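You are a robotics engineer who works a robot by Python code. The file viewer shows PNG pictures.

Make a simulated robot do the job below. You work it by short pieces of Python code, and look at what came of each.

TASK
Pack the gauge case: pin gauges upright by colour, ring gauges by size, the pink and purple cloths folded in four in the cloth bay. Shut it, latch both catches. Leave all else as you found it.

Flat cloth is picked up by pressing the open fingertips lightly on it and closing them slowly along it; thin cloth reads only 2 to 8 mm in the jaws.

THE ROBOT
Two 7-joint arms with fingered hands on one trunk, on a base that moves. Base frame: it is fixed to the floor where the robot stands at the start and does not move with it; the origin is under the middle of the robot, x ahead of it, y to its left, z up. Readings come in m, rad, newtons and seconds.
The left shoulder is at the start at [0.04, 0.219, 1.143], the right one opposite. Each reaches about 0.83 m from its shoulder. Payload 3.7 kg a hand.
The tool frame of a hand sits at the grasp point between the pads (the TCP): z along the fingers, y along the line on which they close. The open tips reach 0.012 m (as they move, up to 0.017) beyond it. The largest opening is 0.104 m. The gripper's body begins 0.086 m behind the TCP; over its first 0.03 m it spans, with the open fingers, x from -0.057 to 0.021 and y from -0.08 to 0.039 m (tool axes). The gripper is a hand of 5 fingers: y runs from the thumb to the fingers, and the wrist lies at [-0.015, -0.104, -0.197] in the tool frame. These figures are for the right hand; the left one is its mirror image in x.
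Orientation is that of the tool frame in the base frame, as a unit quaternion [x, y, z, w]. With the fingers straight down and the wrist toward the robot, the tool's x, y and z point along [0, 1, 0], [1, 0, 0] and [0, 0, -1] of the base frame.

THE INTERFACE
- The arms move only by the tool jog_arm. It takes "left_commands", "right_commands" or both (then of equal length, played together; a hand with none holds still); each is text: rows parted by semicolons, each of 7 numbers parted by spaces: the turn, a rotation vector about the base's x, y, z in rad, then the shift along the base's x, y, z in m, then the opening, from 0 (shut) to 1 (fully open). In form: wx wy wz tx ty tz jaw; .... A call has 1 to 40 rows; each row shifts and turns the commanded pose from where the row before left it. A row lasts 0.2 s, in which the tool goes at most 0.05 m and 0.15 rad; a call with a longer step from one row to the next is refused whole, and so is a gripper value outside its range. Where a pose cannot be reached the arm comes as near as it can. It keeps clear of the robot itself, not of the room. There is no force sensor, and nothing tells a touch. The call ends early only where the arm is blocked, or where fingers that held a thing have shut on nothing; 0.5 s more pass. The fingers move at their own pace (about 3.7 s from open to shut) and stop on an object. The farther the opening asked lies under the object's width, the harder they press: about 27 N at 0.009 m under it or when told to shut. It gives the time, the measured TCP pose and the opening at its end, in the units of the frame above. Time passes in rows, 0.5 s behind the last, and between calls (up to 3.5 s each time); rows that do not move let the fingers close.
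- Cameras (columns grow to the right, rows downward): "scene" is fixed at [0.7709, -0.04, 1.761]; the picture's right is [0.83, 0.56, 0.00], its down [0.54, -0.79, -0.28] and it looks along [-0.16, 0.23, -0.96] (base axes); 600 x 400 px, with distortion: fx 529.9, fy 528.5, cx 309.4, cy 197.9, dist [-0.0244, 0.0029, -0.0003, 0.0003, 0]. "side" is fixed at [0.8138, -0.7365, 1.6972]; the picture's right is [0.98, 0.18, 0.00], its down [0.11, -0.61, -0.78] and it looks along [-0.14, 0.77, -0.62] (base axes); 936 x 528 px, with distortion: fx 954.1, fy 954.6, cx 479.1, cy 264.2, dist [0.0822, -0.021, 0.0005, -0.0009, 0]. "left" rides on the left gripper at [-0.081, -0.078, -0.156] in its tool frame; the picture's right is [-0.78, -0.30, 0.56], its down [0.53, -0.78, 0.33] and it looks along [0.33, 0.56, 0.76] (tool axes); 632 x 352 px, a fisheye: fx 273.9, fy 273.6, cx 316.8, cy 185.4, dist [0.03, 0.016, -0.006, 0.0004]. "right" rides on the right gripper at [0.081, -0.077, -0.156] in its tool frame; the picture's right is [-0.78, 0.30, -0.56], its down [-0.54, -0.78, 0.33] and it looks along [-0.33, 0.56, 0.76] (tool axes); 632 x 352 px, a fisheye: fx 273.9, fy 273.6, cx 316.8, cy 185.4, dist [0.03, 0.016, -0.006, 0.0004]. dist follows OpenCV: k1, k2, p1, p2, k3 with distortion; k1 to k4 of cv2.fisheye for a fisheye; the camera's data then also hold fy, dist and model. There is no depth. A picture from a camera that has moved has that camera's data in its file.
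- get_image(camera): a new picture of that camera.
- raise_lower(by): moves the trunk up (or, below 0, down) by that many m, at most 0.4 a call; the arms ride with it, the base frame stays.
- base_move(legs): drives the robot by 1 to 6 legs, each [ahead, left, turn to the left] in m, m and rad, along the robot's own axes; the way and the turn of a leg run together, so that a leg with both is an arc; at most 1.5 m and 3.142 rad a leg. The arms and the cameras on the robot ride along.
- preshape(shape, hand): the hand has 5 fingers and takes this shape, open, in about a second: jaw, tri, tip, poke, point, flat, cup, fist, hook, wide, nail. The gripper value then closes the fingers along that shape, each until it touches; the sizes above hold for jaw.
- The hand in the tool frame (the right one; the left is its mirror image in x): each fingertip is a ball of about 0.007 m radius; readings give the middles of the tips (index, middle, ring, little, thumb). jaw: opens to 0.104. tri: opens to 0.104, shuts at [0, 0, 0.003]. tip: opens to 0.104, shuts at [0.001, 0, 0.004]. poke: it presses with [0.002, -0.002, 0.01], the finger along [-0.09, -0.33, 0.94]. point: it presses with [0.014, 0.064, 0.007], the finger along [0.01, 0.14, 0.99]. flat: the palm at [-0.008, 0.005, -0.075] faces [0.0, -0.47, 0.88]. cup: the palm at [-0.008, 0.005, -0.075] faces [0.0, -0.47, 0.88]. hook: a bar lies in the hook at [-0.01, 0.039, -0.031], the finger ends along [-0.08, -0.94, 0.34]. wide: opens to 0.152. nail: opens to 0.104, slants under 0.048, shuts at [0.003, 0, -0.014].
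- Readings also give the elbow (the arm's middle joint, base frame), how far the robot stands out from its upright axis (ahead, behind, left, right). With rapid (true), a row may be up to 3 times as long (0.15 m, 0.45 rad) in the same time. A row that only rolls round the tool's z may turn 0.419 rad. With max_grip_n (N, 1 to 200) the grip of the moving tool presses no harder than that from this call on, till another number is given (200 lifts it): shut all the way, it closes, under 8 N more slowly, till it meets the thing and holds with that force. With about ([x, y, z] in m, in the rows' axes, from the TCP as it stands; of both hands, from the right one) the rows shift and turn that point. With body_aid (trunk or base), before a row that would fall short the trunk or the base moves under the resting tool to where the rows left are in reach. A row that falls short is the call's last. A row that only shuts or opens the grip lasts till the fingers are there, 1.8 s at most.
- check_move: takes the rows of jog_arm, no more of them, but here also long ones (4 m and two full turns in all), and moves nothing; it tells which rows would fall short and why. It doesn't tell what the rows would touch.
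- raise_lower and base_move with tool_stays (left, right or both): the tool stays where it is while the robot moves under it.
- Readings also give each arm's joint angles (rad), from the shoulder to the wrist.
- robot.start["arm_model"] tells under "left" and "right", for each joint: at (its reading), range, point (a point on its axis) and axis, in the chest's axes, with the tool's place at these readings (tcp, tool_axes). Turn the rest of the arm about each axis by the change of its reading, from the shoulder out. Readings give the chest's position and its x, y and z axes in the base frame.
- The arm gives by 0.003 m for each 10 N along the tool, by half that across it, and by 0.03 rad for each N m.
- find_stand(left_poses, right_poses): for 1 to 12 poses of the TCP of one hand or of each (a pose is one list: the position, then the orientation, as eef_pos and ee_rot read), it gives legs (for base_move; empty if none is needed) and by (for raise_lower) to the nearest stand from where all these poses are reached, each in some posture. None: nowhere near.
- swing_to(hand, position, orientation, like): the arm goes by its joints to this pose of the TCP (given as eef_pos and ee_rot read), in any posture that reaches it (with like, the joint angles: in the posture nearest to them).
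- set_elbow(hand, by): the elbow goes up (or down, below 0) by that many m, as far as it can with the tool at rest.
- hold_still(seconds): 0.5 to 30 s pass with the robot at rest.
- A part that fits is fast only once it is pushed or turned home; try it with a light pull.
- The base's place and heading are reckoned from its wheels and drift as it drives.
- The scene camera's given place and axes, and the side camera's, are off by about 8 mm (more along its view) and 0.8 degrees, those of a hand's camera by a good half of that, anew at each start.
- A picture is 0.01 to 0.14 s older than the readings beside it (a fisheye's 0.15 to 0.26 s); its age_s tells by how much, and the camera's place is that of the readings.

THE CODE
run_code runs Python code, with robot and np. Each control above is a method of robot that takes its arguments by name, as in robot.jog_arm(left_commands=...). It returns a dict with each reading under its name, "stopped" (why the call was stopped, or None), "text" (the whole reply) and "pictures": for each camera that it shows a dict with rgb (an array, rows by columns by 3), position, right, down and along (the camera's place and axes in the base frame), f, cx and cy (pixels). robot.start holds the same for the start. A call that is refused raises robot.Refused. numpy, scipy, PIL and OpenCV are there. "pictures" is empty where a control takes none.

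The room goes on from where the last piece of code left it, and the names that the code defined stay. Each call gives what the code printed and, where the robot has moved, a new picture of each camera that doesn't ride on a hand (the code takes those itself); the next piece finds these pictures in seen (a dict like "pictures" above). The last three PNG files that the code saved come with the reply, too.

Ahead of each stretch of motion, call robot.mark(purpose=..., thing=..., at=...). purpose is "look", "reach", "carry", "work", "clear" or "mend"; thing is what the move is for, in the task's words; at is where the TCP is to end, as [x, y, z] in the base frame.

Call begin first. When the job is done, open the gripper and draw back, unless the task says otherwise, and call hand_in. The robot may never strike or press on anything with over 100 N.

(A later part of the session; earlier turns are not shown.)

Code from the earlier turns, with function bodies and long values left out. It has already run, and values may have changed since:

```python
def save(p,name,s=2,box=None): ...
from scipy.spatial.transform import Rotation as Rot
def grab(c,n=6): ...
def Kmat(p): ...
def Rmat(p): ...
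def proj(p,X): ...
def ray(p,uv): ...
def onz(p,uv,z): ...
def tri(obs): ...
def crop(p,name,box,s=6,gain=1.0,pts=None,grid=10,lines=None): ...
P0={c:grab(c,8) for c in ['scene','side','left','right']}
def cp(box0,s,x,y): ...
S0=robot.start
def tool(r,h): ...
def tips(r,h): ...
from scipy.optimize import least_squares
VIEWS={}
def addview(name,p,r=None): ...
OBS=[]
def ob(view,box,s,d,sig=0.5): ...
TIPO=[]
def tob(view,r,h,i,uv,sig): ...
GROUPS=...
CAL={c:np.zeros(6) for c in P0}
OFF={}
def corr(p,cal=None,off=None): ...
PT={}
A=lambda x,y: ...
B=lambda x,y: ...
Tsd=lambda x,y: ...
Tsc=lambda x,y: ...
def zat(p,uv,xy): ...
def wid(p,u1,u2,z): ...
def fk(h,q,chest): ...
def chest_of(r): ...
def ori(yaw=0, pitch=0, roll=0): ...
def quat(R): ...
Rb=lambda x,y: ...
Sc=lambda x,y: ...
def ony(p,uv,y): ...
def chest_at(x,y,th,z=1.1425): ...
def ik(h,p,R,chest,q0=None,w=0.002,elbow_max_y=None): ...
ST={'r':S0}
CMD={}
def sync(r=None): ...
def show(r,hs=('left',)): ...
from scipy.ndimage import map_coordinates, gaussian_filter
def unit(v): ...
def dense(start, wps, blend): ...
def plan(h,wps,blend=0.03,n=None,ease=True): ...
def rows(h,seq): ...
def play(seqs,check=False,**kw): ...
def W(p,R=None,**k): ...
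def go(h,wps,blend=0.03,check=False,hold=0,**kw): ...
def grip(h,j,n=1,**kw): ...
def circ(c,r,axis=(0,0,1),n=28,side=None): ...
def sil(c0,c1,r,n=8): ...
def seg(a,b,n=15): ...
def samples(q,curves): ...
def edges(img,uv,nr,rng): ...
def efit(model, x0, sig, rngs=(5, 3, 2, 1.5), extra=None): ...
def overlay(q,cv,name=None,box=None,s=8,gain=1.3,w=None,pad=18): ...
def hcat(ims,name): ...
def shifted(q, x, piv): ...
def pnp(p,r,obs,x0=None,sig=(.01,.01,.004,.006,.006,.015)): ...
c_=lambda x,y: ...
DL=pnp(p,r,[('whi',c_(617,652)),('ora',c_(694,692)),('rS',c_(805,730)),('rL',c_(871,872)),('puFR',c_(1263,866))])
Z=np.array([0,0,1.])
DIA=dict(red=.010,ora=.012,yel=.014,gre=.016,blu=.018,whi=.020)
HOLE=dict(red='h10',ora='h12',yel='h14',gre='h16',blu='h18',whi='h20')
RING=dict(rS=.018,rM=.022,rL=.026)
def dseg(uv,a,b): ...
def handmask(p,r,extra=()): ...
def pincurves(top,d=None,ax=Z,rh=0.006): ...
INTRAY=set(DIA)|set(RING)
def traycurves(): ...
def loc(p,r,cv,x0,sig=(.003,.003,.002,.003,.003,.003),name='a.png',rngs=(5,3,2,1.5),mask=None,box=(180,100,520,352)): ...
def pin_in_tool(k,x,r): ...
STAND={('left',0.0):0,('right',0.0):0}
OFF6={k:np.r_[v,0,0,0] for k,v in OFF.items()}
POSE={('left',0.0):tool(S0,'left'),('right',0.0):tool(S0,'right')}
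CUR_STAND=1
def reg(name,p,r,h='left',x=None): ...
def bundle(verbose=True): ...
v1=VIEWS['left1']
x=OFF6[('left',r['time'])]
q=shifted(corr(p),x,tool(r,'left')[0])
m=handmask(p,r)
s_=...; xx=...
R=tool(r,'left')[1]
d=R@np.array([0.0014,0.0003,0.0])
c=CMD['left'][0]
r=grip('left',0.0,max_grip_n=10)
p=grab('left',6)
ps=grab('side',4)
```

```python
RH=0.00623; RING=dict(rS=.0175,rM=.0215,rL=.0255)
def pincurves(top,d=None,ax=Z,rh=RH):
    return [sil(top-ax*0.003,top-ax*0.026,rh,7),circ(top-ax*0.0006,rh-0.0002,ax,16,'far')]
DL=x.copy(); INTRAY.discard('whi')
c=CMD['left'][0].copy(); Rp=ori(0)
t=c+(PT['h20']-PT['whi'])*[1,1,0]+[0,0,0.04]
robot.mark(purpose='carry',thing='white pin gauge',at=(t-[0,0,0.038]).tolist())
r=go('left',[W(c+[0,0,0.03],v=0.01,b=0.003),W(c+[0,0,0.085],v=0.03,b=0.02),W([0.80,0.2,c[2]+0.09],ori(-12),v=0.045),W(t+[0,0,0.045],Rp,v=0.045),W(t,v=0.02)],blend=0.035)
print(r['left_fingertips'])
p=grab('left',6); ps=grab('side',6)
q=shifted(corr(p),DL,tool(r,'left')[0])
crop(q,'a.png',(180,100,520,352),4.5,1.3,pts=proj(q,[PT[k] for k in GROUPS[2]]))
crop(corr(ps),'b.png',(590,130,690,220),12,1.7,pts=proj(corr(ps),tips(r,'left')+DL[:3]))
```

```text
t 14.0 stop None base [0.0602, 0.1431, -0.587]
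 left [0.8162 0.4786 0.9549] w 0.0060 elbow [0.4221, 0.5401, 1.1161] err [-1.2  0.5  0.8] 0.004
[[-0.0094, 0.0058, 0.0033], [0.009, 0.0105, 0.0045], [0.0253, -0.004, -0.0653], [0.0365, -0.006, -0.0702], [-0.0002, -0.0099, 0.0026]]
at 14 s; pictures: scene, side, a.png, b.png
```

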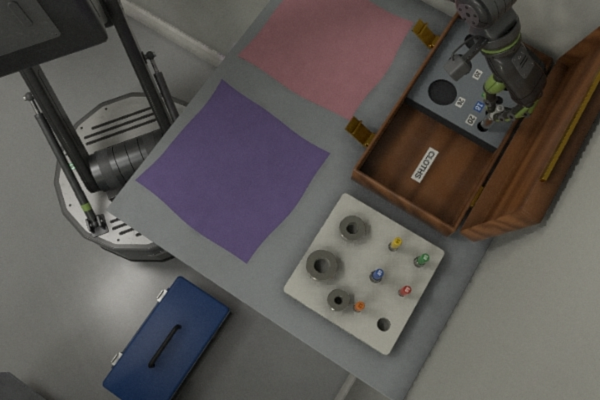

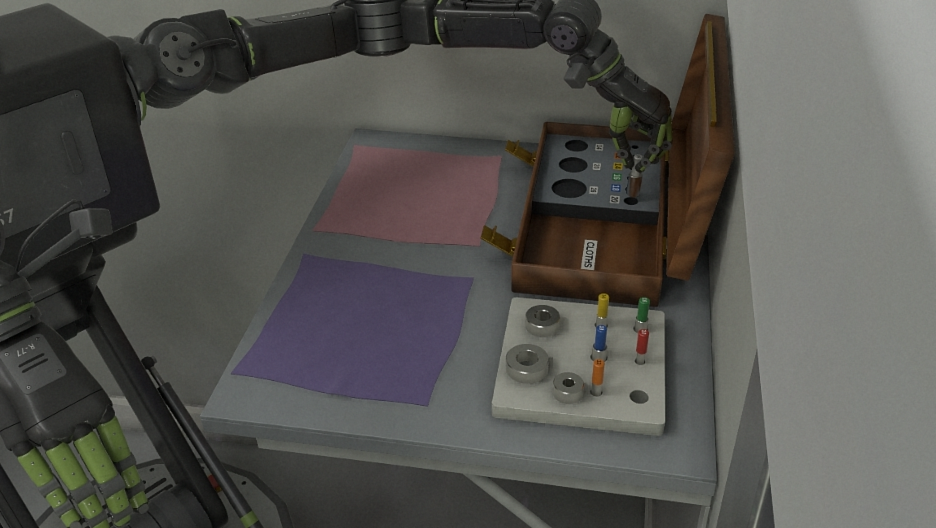

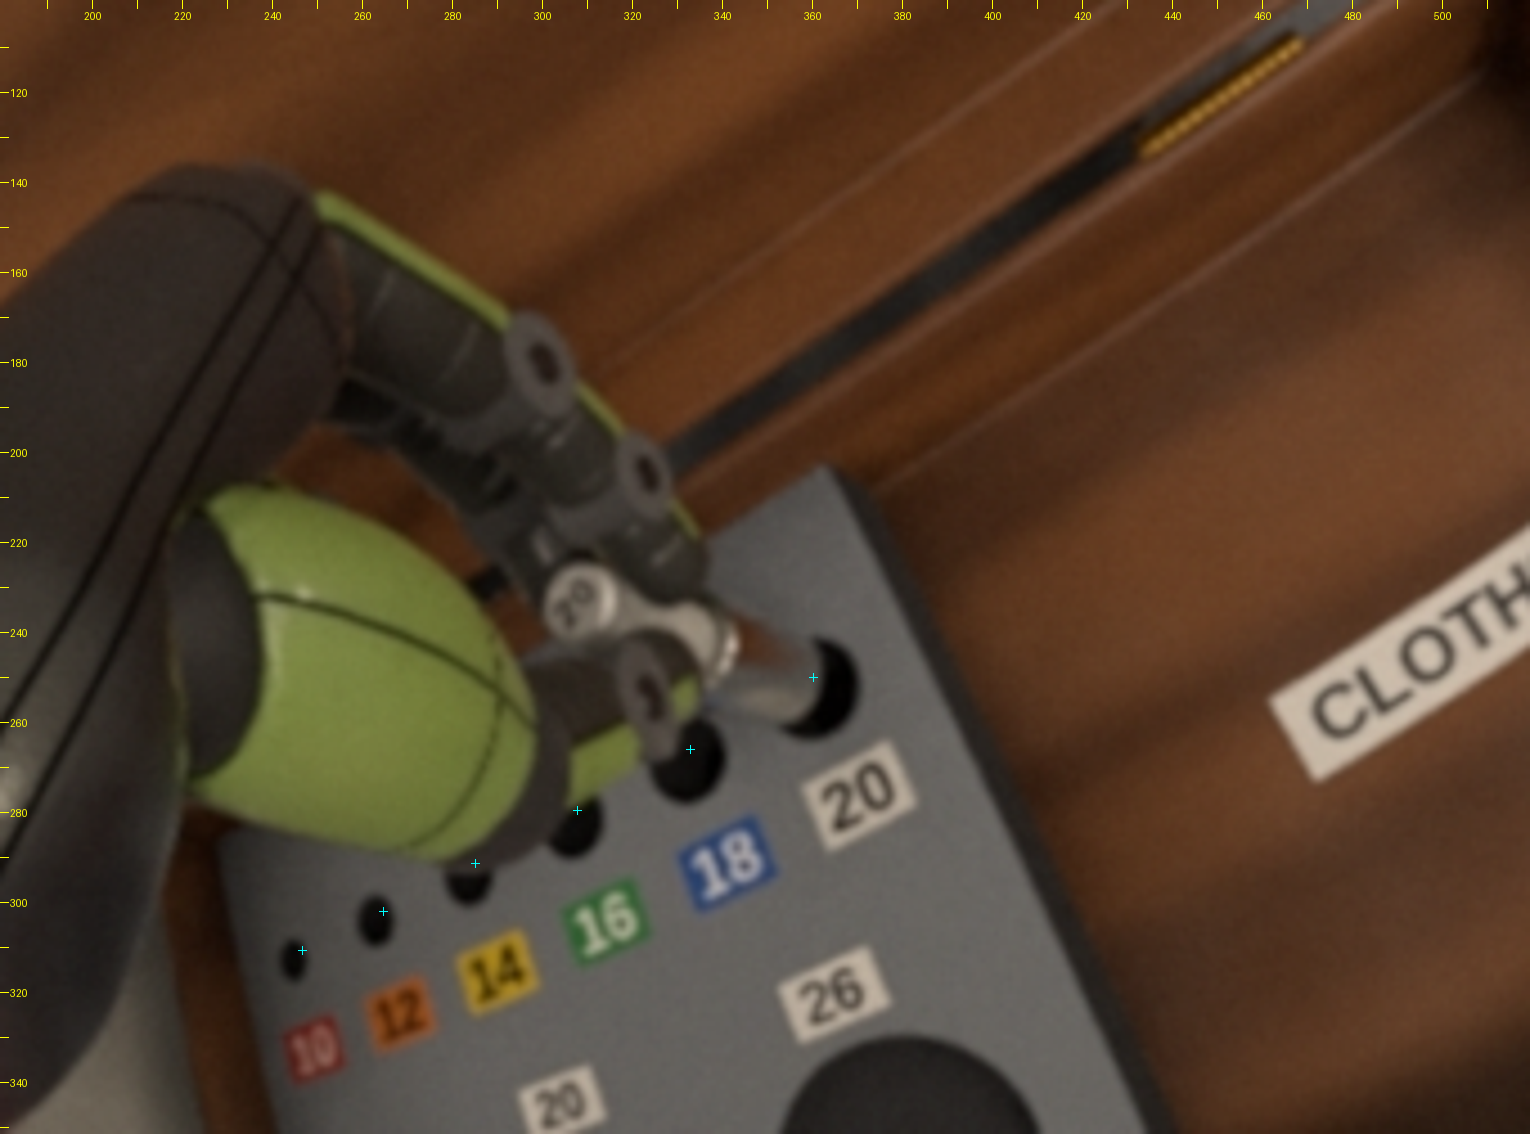

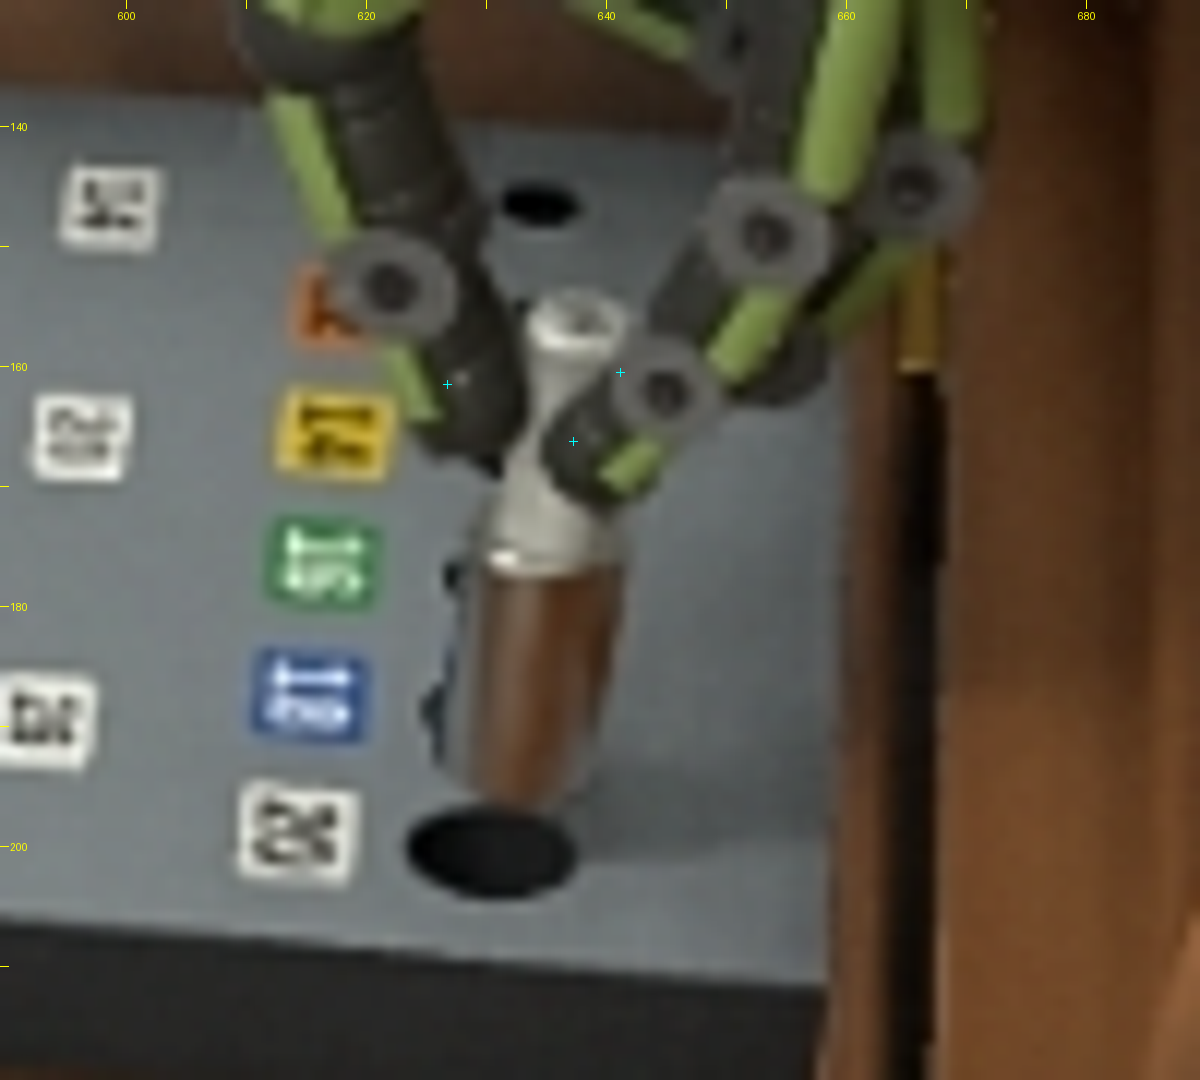

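```python
HR={'h10':.0057,'h12':.0067,'h14':.0077,'h16':.0087,'h18':.0097,'h20':.0107,'pS':.019,'pM':.023,'pL':.027}
q=corr(p); piv=tool(r,'left')[0]
m=handmask(p,r,[((320,238),(350,250),15)])
qs0=corr(P0['side']); qc0=corr(P0['scene'])
HK=list(HR)
def mod(z):
    cv=[circ(PT[k]+np.r_[z[8+2*i:10+2*i],0],HR[k]+z[6 if k[0]=='h' else 7],n=24 if k[0]=='h' else 48) for i,k in enumerate(HK)]
    return [(shifted(q,z[:6],piv),cv,m),(qs0,cv,None),(qc0,cv,None)]
z,s_,tg=efit(mod,np.r_[DL+[0.002,0,0,0,0,0],np.zeros(20)],[.003,.003,.002,.004,.004,.004,.001,.001]+[.0003]*18,(4,2,1.5))
print(z*1000); print(s_*1000)
M=mod(z); overlay(M[0][0],M[0][1],'a.png',(230,200,430,352),7,1.6,w=tg[0][2])
hcat([crop(q,None,(295,210,385,280),11,1.9),crop(corr(ps),None,(615,145,655,210),14,2.2)],'b.png')
```

```text
[ 0.6867 -5.7616 -3.6949 -4.1678  0.7286 -4.8716 -0.6142 -0.5552  0.0989 -0.0426  0.2165 -0.0785  0.0988  0.0017  0.1295 -0.0877  0.1325 -0.0505  0.0562
 -0.0374  0.1789 -0.189   0.16   -0.2367  0.0495 -0.1597]
[0.3502 0.3718 0.806  3.2023 3.8578 1.8888 0.0773 0.0844 0.1916 0.2218 0.19   0.2191 0.2062 0.2248 0.2038 0.2215 0.1799 0.2067 0.1816 0.1954 0.1705 0.1913
 0.1654 0.1884 0.1505 0.169 ]
at 14 s; pictures: a.png, b.png
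```

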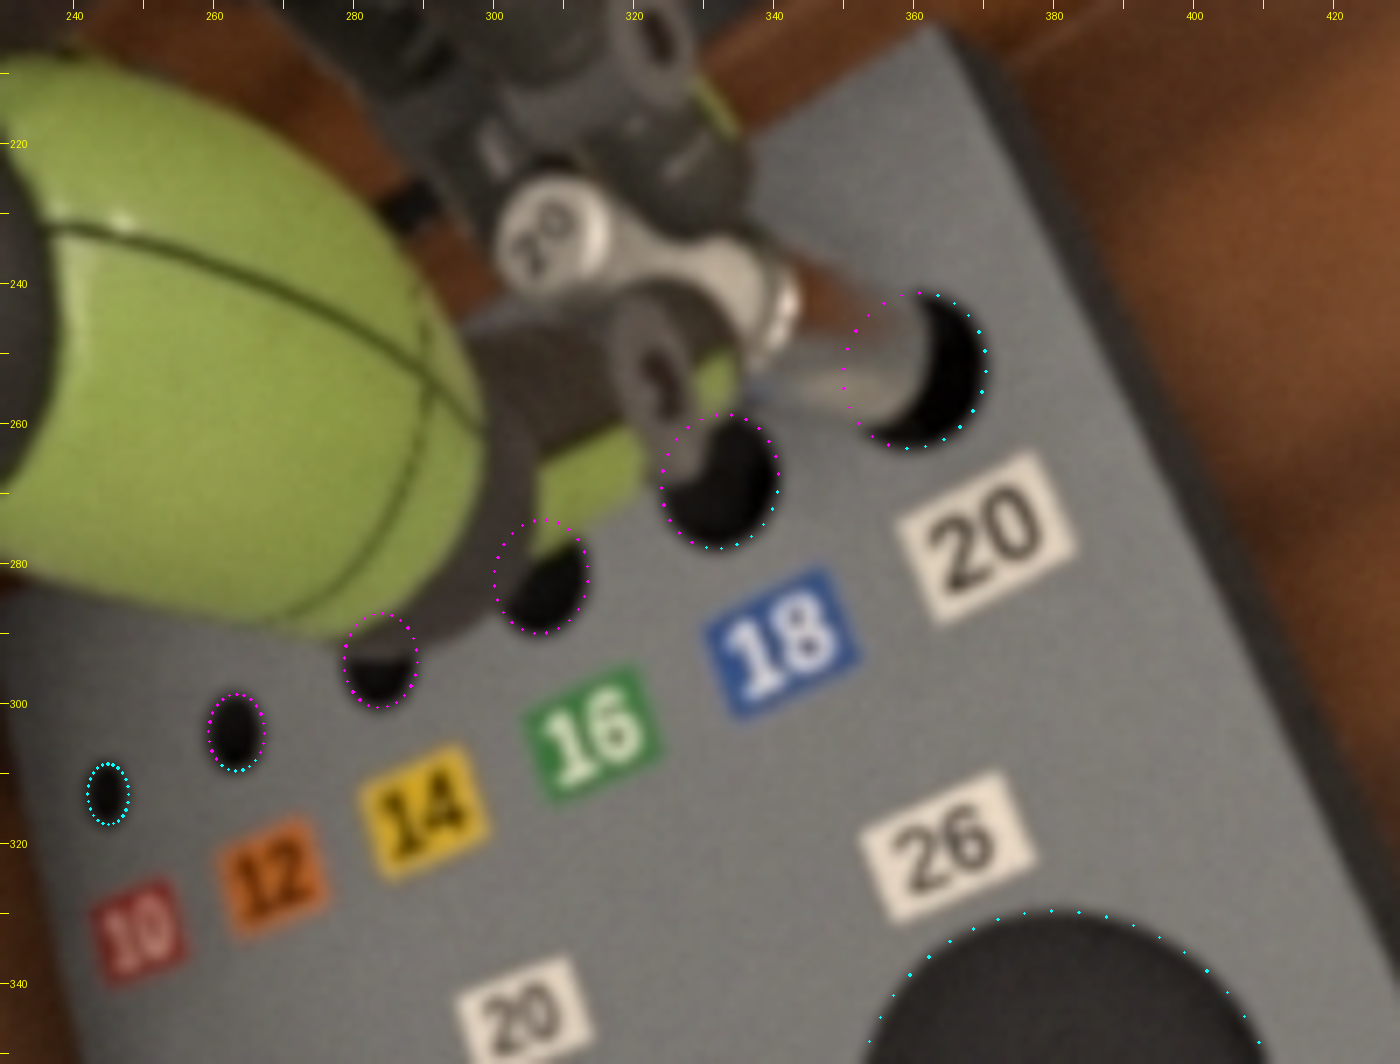

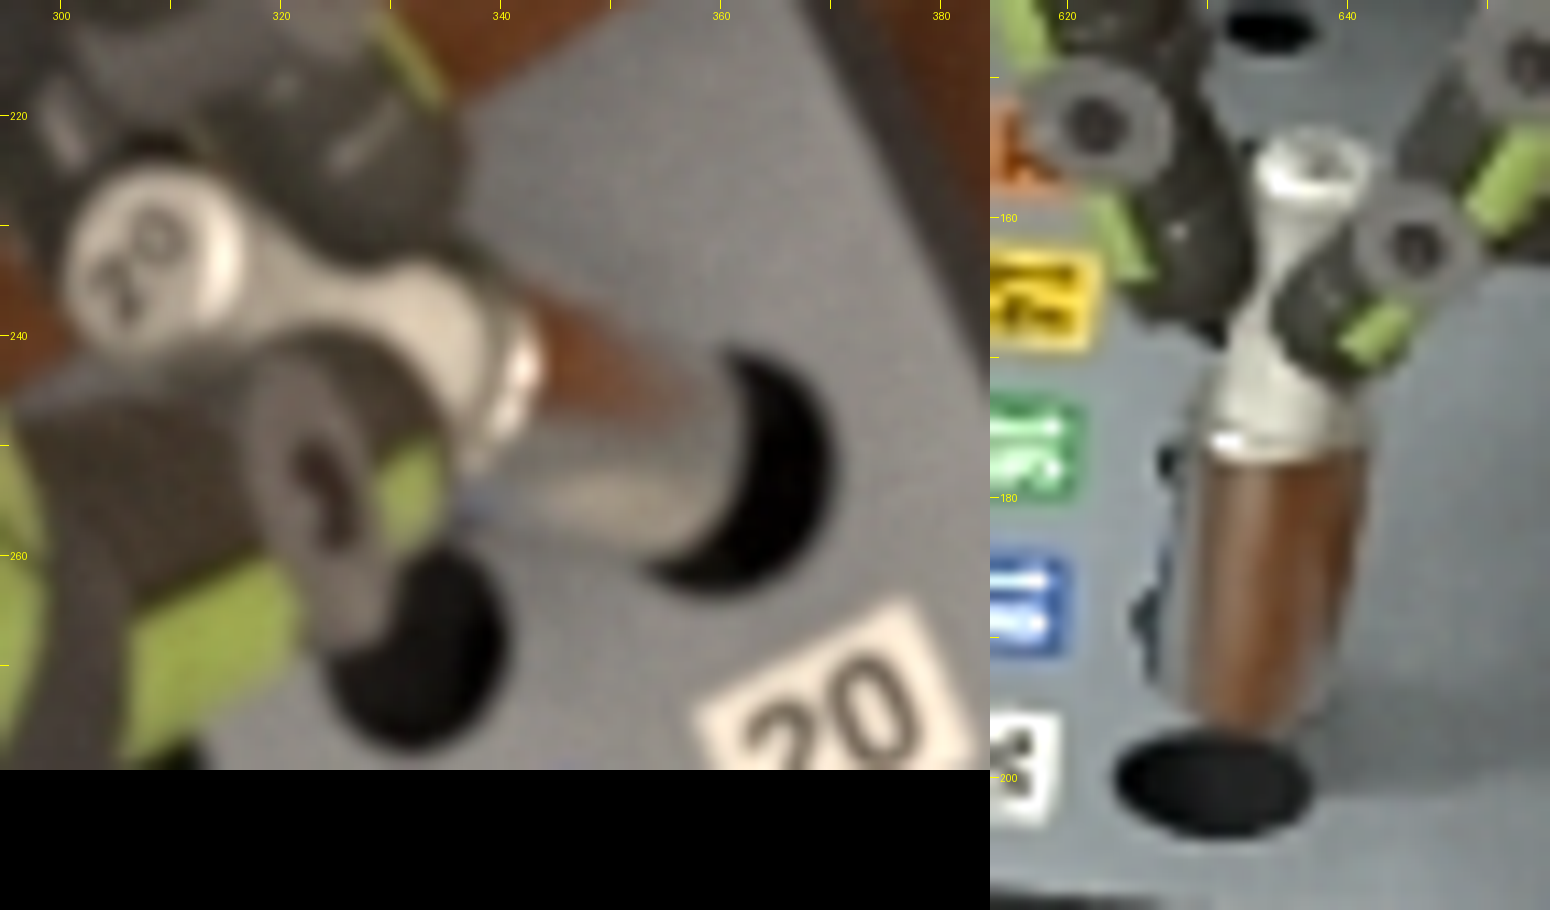

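```python
def edges(img,uv,nr,rng):
    s=np.arange(-rng-1,rng+1.01,0.25); U=uv[:,None,:]+s[None,:,None]*nr[:,None,:]
    prof=np.stack([map_coordinates(img[...,k],[U[...,1],U[...,0]],order=1,mode='nearest') for k in range(3)],-1)
    gs=gaussian_filter(np.linalg.norm(prof[:,6:]-prof[:,:-6],axis=2)/1.5,(0,1.5),mode='nearest')
    lin=(prof/255)**GAM
    g=gaussian_filter(np.linalg.norm(lin[:,6:]-lin[:,:-6],axis=2),(0,1.5),mode='nearest'); sg=s[3:-3]
    pk=np.zeros_like(g,bool); pk[:,1:-1]=(g[:,1:-1]>=g[:,:-2])&(g[:,1:-1]>g[:,2:])
    sc_=np.where(pk,np.minimum(gs,25)*np.exp(-0.5*(sg/(0.8*rng))**2),0); k=np.clip(sc_.argmax(1),1,len(sg)-2); i=np.arange(len(uv))
    a,b,c=g[i,k-1],g[i,k],g[i,k+1]; d=np.clip(0.5*(a-c)/np.minimum(a-2*b+c,-1e-9),-1,1)
    w=np.clip((gs[i,k]-2)/6,0,1)*(sc_.max(1)>0)
    w*=(uv[:,0]>2)&(uv[:,1]>2)&(uv[:,0]<img.shape[1]-3)&(uv[:,1]<img.shape[0]-3)
    return uv+nr*(sg[k]+0.25*d)[:,None],w
def handmask(p,r,extra=()):
    T=proj(corr(p),tips(r,'left')); o=np.clip((r['left_width']-0.006)/0.027,0,2)
    caps=[((225,245),(258,247+12*o),43),((258,247+12*o),(283,262+15*o),29),((290,266+15*o),T[4]+[1,10],15),((300,257+15*o),T[4],13),((250,160),(292,175),22),((292,175),T[0],14),((270,190),T[1],14),((235,160),(150,300),28),((170,230),(150,330),70),((245,215),(250,215),17)]+list(extra)
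    def m(uv,X):
        w=np.ones(len(uv))
        for a,b,rad in caps: w*=dseg(uv,a,b)>rad
        return w
    return m
m=handmask(p,r,[((320,238),(350,250),15)])
for GAM in (1.0,2.2):
    z,s_,tg=efit(mod,np.r_[DL+[0.002,0,0,0,0,0],np.zeros(20)],[.003,.003,.002,.004,.004,.004,.001,.001]+[.0003]*18,(4,2,1.5)); print(z[:8]*1000)
GAM=1.0
qh=shifted(q,z[:6],piv); qs=corr(ps)
print(tri([(qh,cp((295,210),11,152,262)),(qs,cp((615,145),14,323,163))]))
def heldcurves(z,k,L):
    ax=unit([z[3],z[4],1]); b=z[:3]; top=b+ax*L; rb=DIA[k]/2
    return [circ(top-ax*.0006,RH-.0002,ax,24,'far'),sil(top-ax*.002,top-ax*.007,RH,3),sil(top-ax*.021,top-ax*.027,RH,3),sil(b+ax*.003,top-ax*.034,rb,10),circ(b+ax*.0012,rb-0.0002,ax,28,'near')]
P_,R_=tool(r,'left'); b0=P_+z[:3]+[-0.001,0.001,-0.054]
mh=handmask(p,r)
mp=lambda y:[(qh,heldcurves(y,'whi',y[5]),mh),(qs,heldcurves(y,'whi',y[5]),None)]
y,s_,tg=efit(mp,np.r_[b0,0,0,0.063],[.003,.003,.003,.04,.04,.004],(3,2,1.5))
print(y,s_,'offset to hole',y[:3]-PT['h20'])
M=mp(y); hcat([overlay(M[0][0],M[0][1],None,(295,210,385,280),11,1.9,tg[0][2]),overlay(M[1][0],M[1][1],None,(615,145,655,210),14,2.2,tg[1][2])],'b.png')
```

```text
[ 0.7405 -5.737  -3.8644 -4.3538  0.8966 -5.0757 -0.6138 -0.55  ]
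[ 0.8182 -5.6628 -4.1197 -3.631   0.8443 -4.7554  0.1694  0.0558]
(array([0.8185, 0.4742, 0.9607]), [array([-0.4, -0.2]), array([-0.2,  0.1])])
[0.8167 0.4749 0.8939 0.0288 0.0257 0.0617] [0.0003 0.0005 0.0007 0.0121 0.0258 0.0011] offset to hole [0.0016 0.0022 0.0094]
at 14 s; pictures: b.png
```

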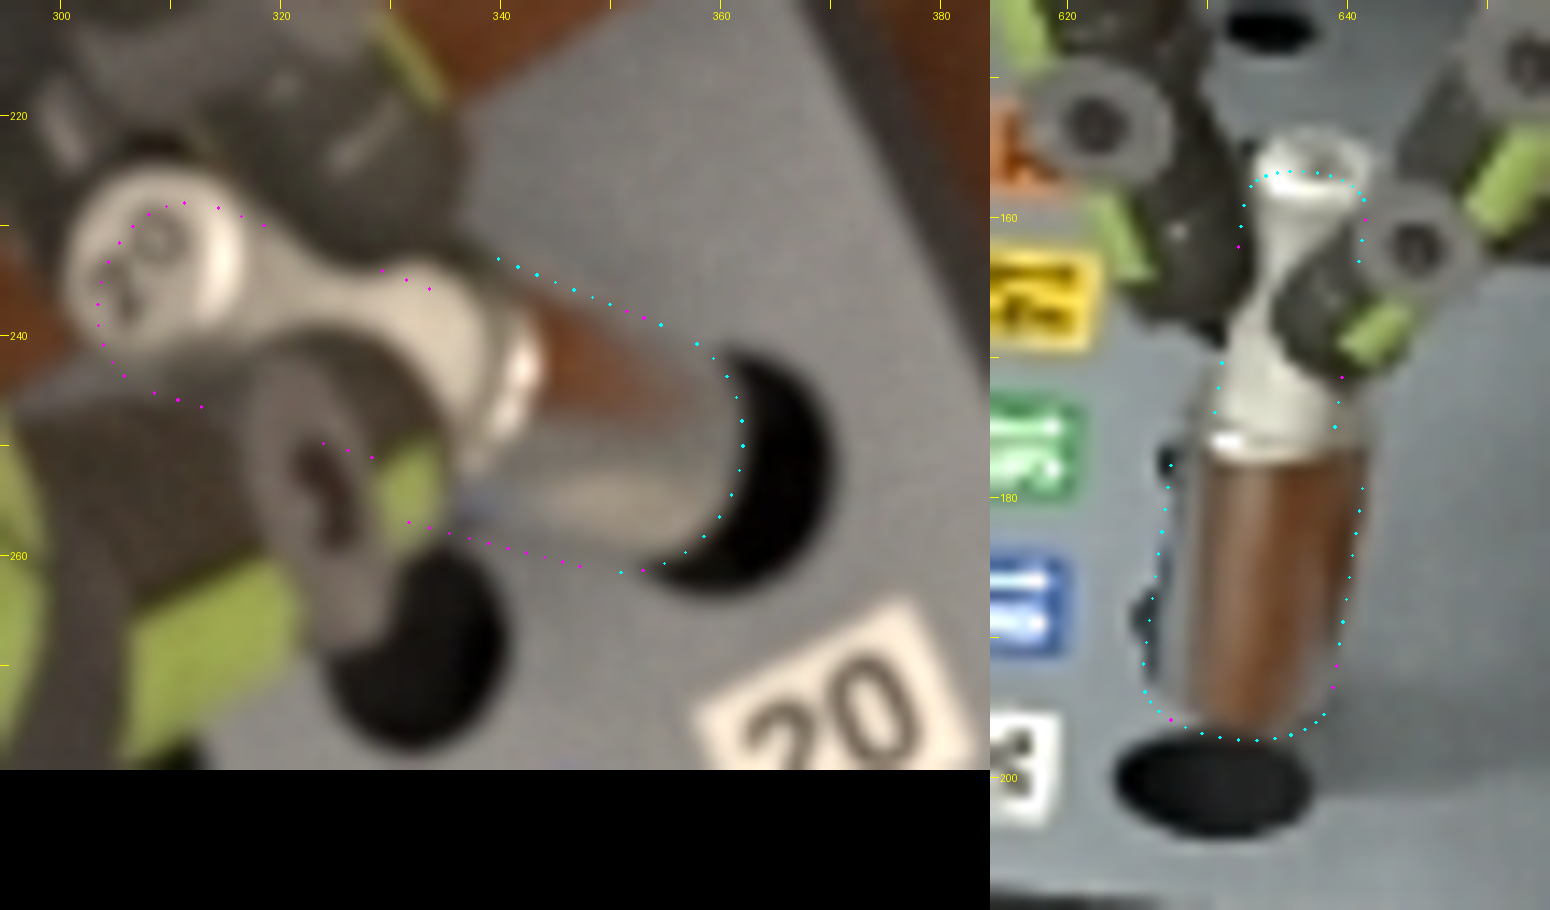

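```python
GAM=2.2; RH=0.006; LP=0.066
for i,k in enumerate(HK): PT[k]=PT[k]+np.r_[z[8+2*i:10+2*i],0]
HR={k:v+(0.00015 if k[0]=='h' else 0.00005) for k,v in HR.items()}
def heldcurves(z,k,L=LP):
    ax=unit([z[3],z[4],1]); b=z[:3]; top=b+ax*L; rb=DIA[k]/2
    return [circ(top-ax*.0008,RH-.0002,ax,24,'far'),sil(b+ax*.004,top-ax*.034,rb,10),circ(b+ax*.0015,rb-0.0003,ax,28,'near')]
def mh2(uv,X):
    w=mh(uv,X); w[:12]=1; return w
mp=lambda y:[(qh,heldcurves(y,'whi',y[5]),mh2),(qs,heldcurves(y,'whi',y[5]),None)]
y,s_,tg=efit(mp,np.r_[0.8167,0.4749,0.894,0.027,-0.01,0.066],[.003,.003,.003,.04,.04,.001],(2,1.5,1.5))
print(y,s_,'offset to hole',y[:3]-PT['h20'])
M=mp(y); hcat([overlay(M[0][0],M[0][1],None,(295,210,385,280),11,1.9,tg[0][2]),overlay(M[1][0],M[1][1],None,(615,145,655,210),14,2.2,tg[1][2])],'b.png')
```

```text
[0.817  0.475  0.8942 0.0329 0.0055 0.0659] [0.0003 0.0005 0.0006 0.009  0.0099 0.0007] offset to hole [0.0019 0.0023 0.0098]
at 14 s; pictures: b.png
```

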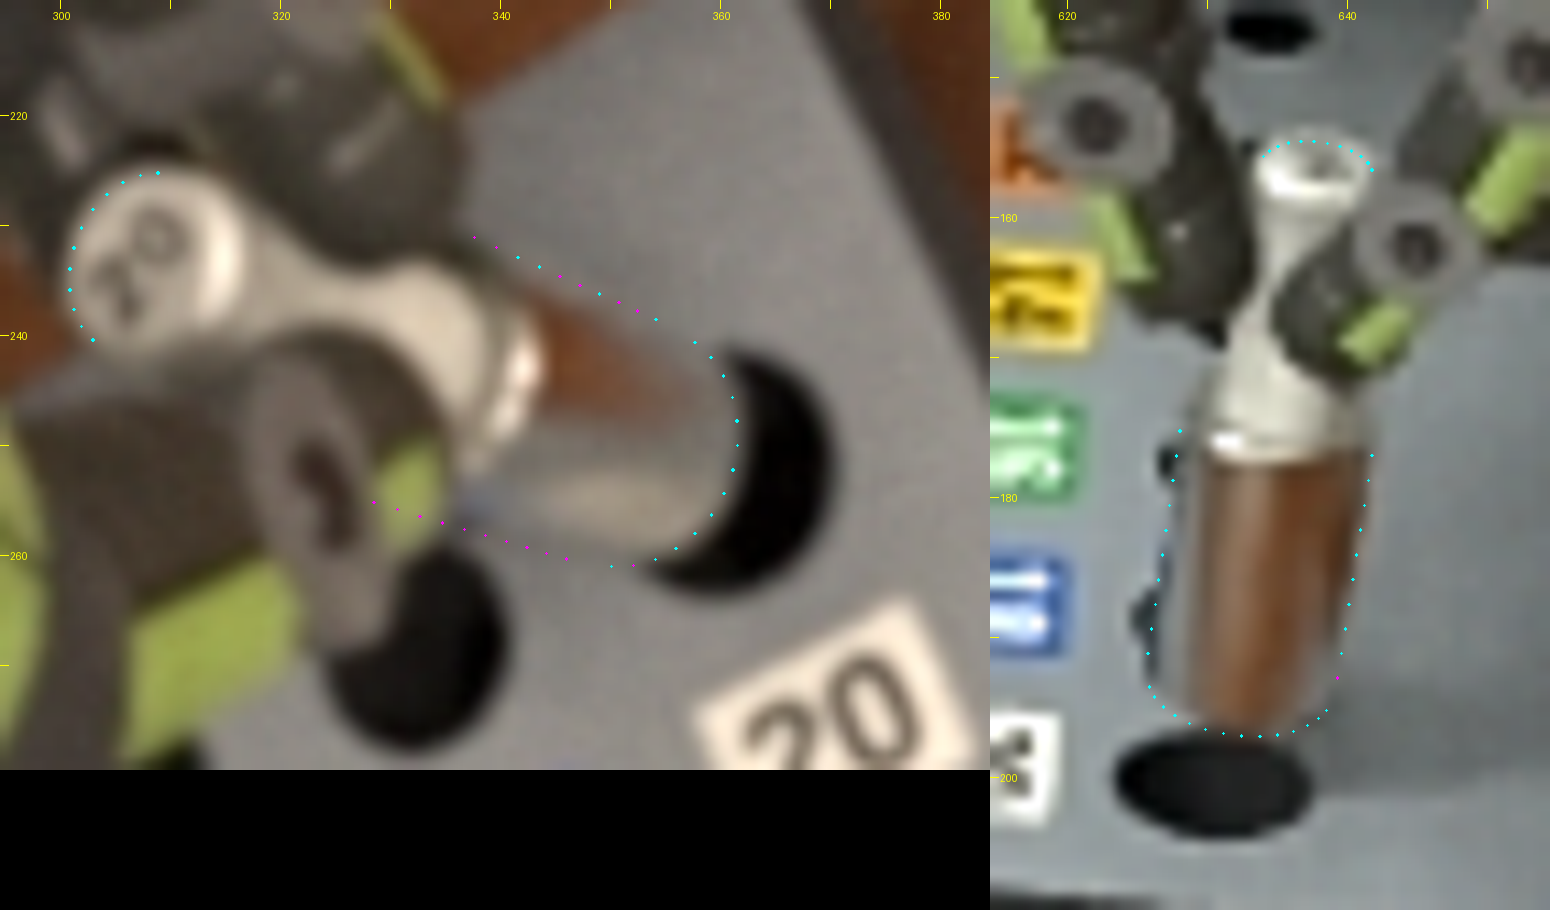

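```python
DC=z[:6].copy(); FILLED=set()
def casecurves(skip=()):
    return [circ(PT[k],HR[k],n=24 if k[0]=='h' else 48) for k in HK if k not in FILLED and k not in skip]
def truepose(r,x,h='left'):
    P,R=tool(r,h); return P+x[:3],Rot.from_rotvec(x[3:]).as_matrix()@R
def to_tool(y,r,x):
    P,R=truepose(r,x); return R.T@(y[:3]-P),R.T@unit([y[3],y[4],1])
INH=to_tool(y,r,DC); print(INH)
def occl(q,tops):
    # mask points hidden by standing pins
    segs=[(proj(q,t)[0],proj(q,t-Z*0.045)[0],0.0115*q['f']/np.linalg.norm(t-q['position'])) for t in tops]
    def m(uv,X):
        w=np.ones(len(uv))
        for a,b,rad in segs: w*=dseg(uv,a,b)>rad
        return w
    return m
def measure_pin(k,rngs=(3,2,1.5),sig=(.0015,.0015,.001,.02,.02),lrng=(4,2,1.5),new=True):
    global DC,INH,p,ps,qh,qs
    r=ST['r']
    if new: p=grab('left',8); ps=grab('side',8)
    q=corr(p); piv=tool(r,'left')[0]
    P,R=truepose(r,DC); b=P+R@INH[0]; ax=R@INH[1]
    q0=shifted(q,DC,piv); ub=proj(q0,[b+ax*LP*.6,b])
    tops=[PT[h]+Z*0.044 for h in FILLED if h[0]=='h']
    m0=handmask(p,r,[(ub[0],ub[1],DIA[k]/2*1150+2.5)]); m1=occl(q0,tops); cv=casecurves()+LABELS()
    x,sd_,tg0=efit(lambda x:[(shifted(q,x,piv),cv,lambda u,X:m0(u,X)*m1(u,X))],DC,(.002,.002,.001,.003,.003,.003),lrng)
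    DC=x; qh=shifted(q,x,piv); qs=corr(ps); P,R=truepose(r,DC); b=P+R@INH[0]; ax=R@INH[1]
    mh=handmask(p,r); ms=occl(qs,tops); mo=occl(qh,tops)
    def mh2(uv,X):
        w=mh(uv,X)*mo(uv,X); w[:12]=1; return w
    mp=lambda y:[(qh,heldcurves(y,k),mh2),(qs,heldcurves(y,k),ms)]
    y,s_,tg=efit(mp,np.r_[b,ax[:2]/ax[2]],sig,rngs)
    INH=to_tool(y,r,DC)
    print('DC',(DC*1000).round(1),'\noffset',((y[:3]-PT[HOLE[k]])*1000).round(2),'tilt',y[3:].round(3),'sd',(s_*1000).round(2),'inh',INH)
    M=mp(y); u=proj(qs,y[:3])[0].astype(int); v=proj(qh,y[:3])[0].astype(int)
    hc=[circ(PT[HOLE[k]],HR[HOLE[k]],n=24)]
    hcat([overlay(qh,M[0][1]+hc,None,(v[0]-60,v[1]-40,v[0]+30,v[1]+30),11,1.9,np.r_[tg[0][2],np.zeros(24)]),overlay(qs,M[1][1]+hc,None,(u[0]-18,u[1]-48,u[0]+24,u[1]+14),14,2.2,np.r_[tg[1][2],np.zeros(24)])],'b.png')
    overlay(qh,cv,'a.png',(200,150,520,352),4,1.6,w=tg0[0][2])
    return y
def LABELS(): return LAB
LAB=[]
def pin_target(y,k,dz,tilt=True):
    # commanded pose that puts the pin's tip dz over its hole, upright
    r=ST['r']; P,R=truepose(r,DC); ax=unit([y[3],y[4],1]); Q=Rot.from_rotvec(np.cross(ax,Z)*(1 if tilt else 0)).as_matrix()
    newP=PT[HOLE[k]]+Z*dz+Q@(P-y[:3])
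    return CMD['left'][0]+(newP-P),Q@CMD['left'][1]
t,Rt=pin_target(y,'whi',0.002)
r=go('left',[W(t,Rt,v=0.005)],hold=1)
y=measure_pin('whi')
```

```text
(array([ 0.0022, -0.0001,  0.0566]), array([ 0.0021,  0.0348, -0.9994]))
t 14.8 stop None base [0.0602, 0.1431, -0.587]
 left [0.8127 0.4762 0.9474] w 0.0060 elbow [0.4131, 0.549, 1.1289] err [-1.   0.7  1.1] 0.008
DC [ 1.5 -5.3 -3.  -1.5  0.6 -5. ] 
offset [-0.78  0.84  3.07] tilt [ 0.021 -0.005] sd [0.29 0.35 0.36 6.91 6.7 ] inh (array([ 0.0026, -0.0013,  0.0569]), array([-0.005 ,  0.0472, -0.9989]))
at 15 s; pictures: scene, side, b.png, a.png
```

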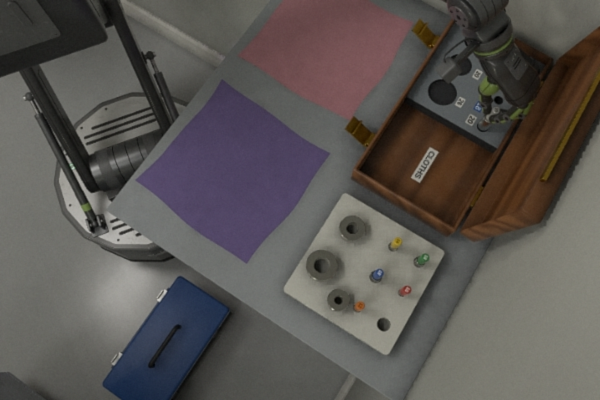

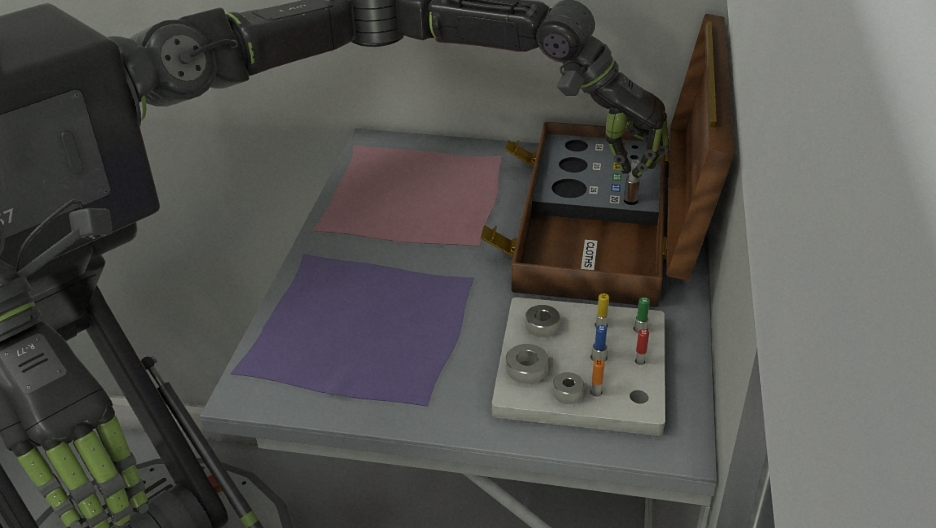

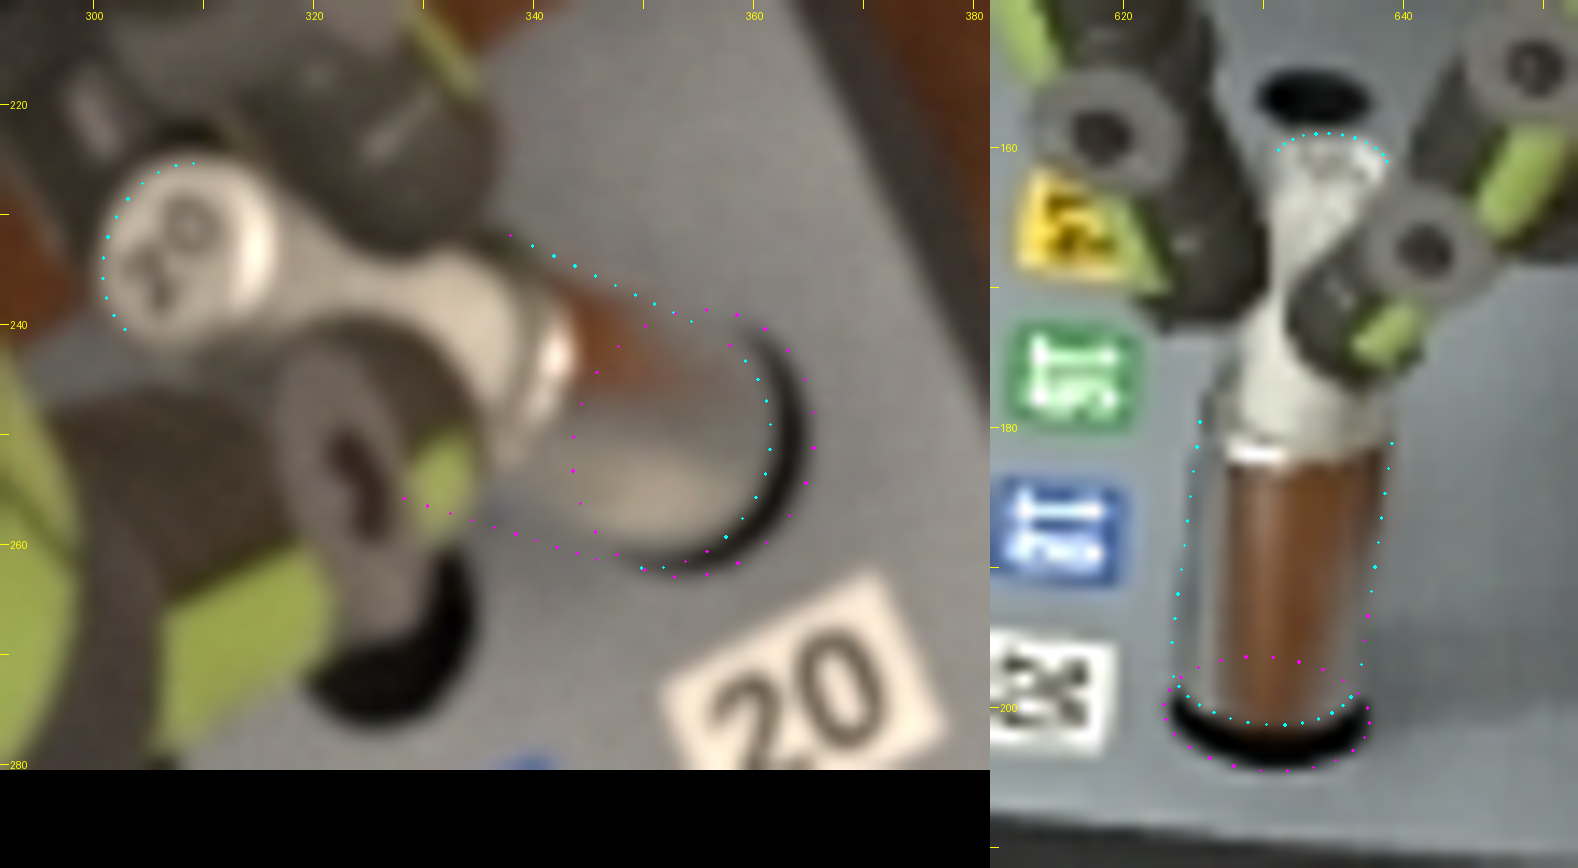

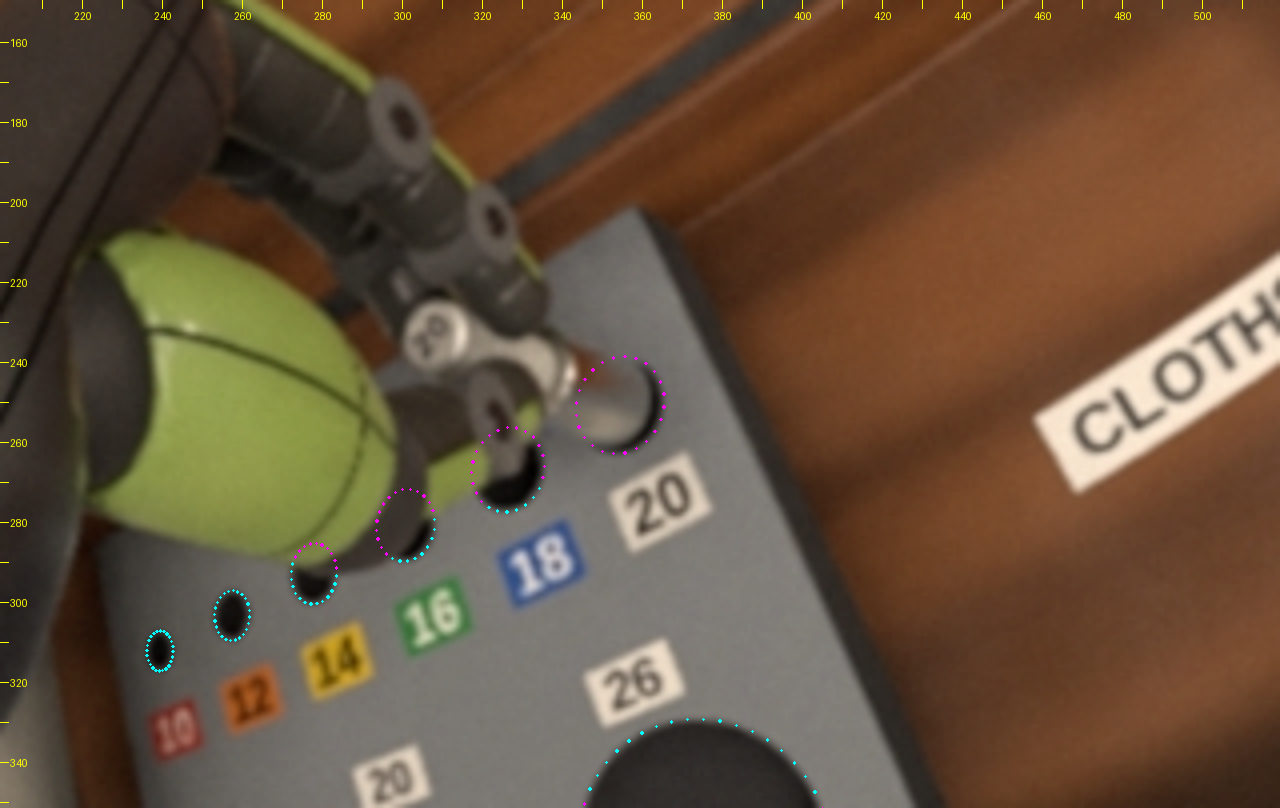

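```python
c=CMD['left'][0].copy()
r=go('left',[W(c+[0.0002,-0.0005,-0.002],v=0.002),W(c+[0.0002,-0.0005,-0.008],v=0.003),W(c+[-0.0001,-0.0005,-0.0235],v=0.006)],blend=0.0005)
print(r['left_fingertips'])
p=grab('left',4); ps=grab('side',4)
hcat([crop(corr(p),None,(280,200,390,290),9,1.9),crop(corr(ps),None,(610,150,660,215),14,2.0)],'b.png')
```

```text
t 16.6 stop None base [0.0602, 0.1431, -0.587]
 left [0.8122 0.476  0.9239] w 0.0060 elbow [0.412, 0.5501, 1.128] err [-1.4  1.   1.1] 0.006
[[-0.0094, 0.0058, 0.0033], [0.009, 0.0105, 0.0045], [0.0253, -0.004, -0.0653], [0.0365, -0.006, -0.0702], [-0.0002, -0.0099, 0.0026]]
at 17 s; pictures: scene, side, b.png
```

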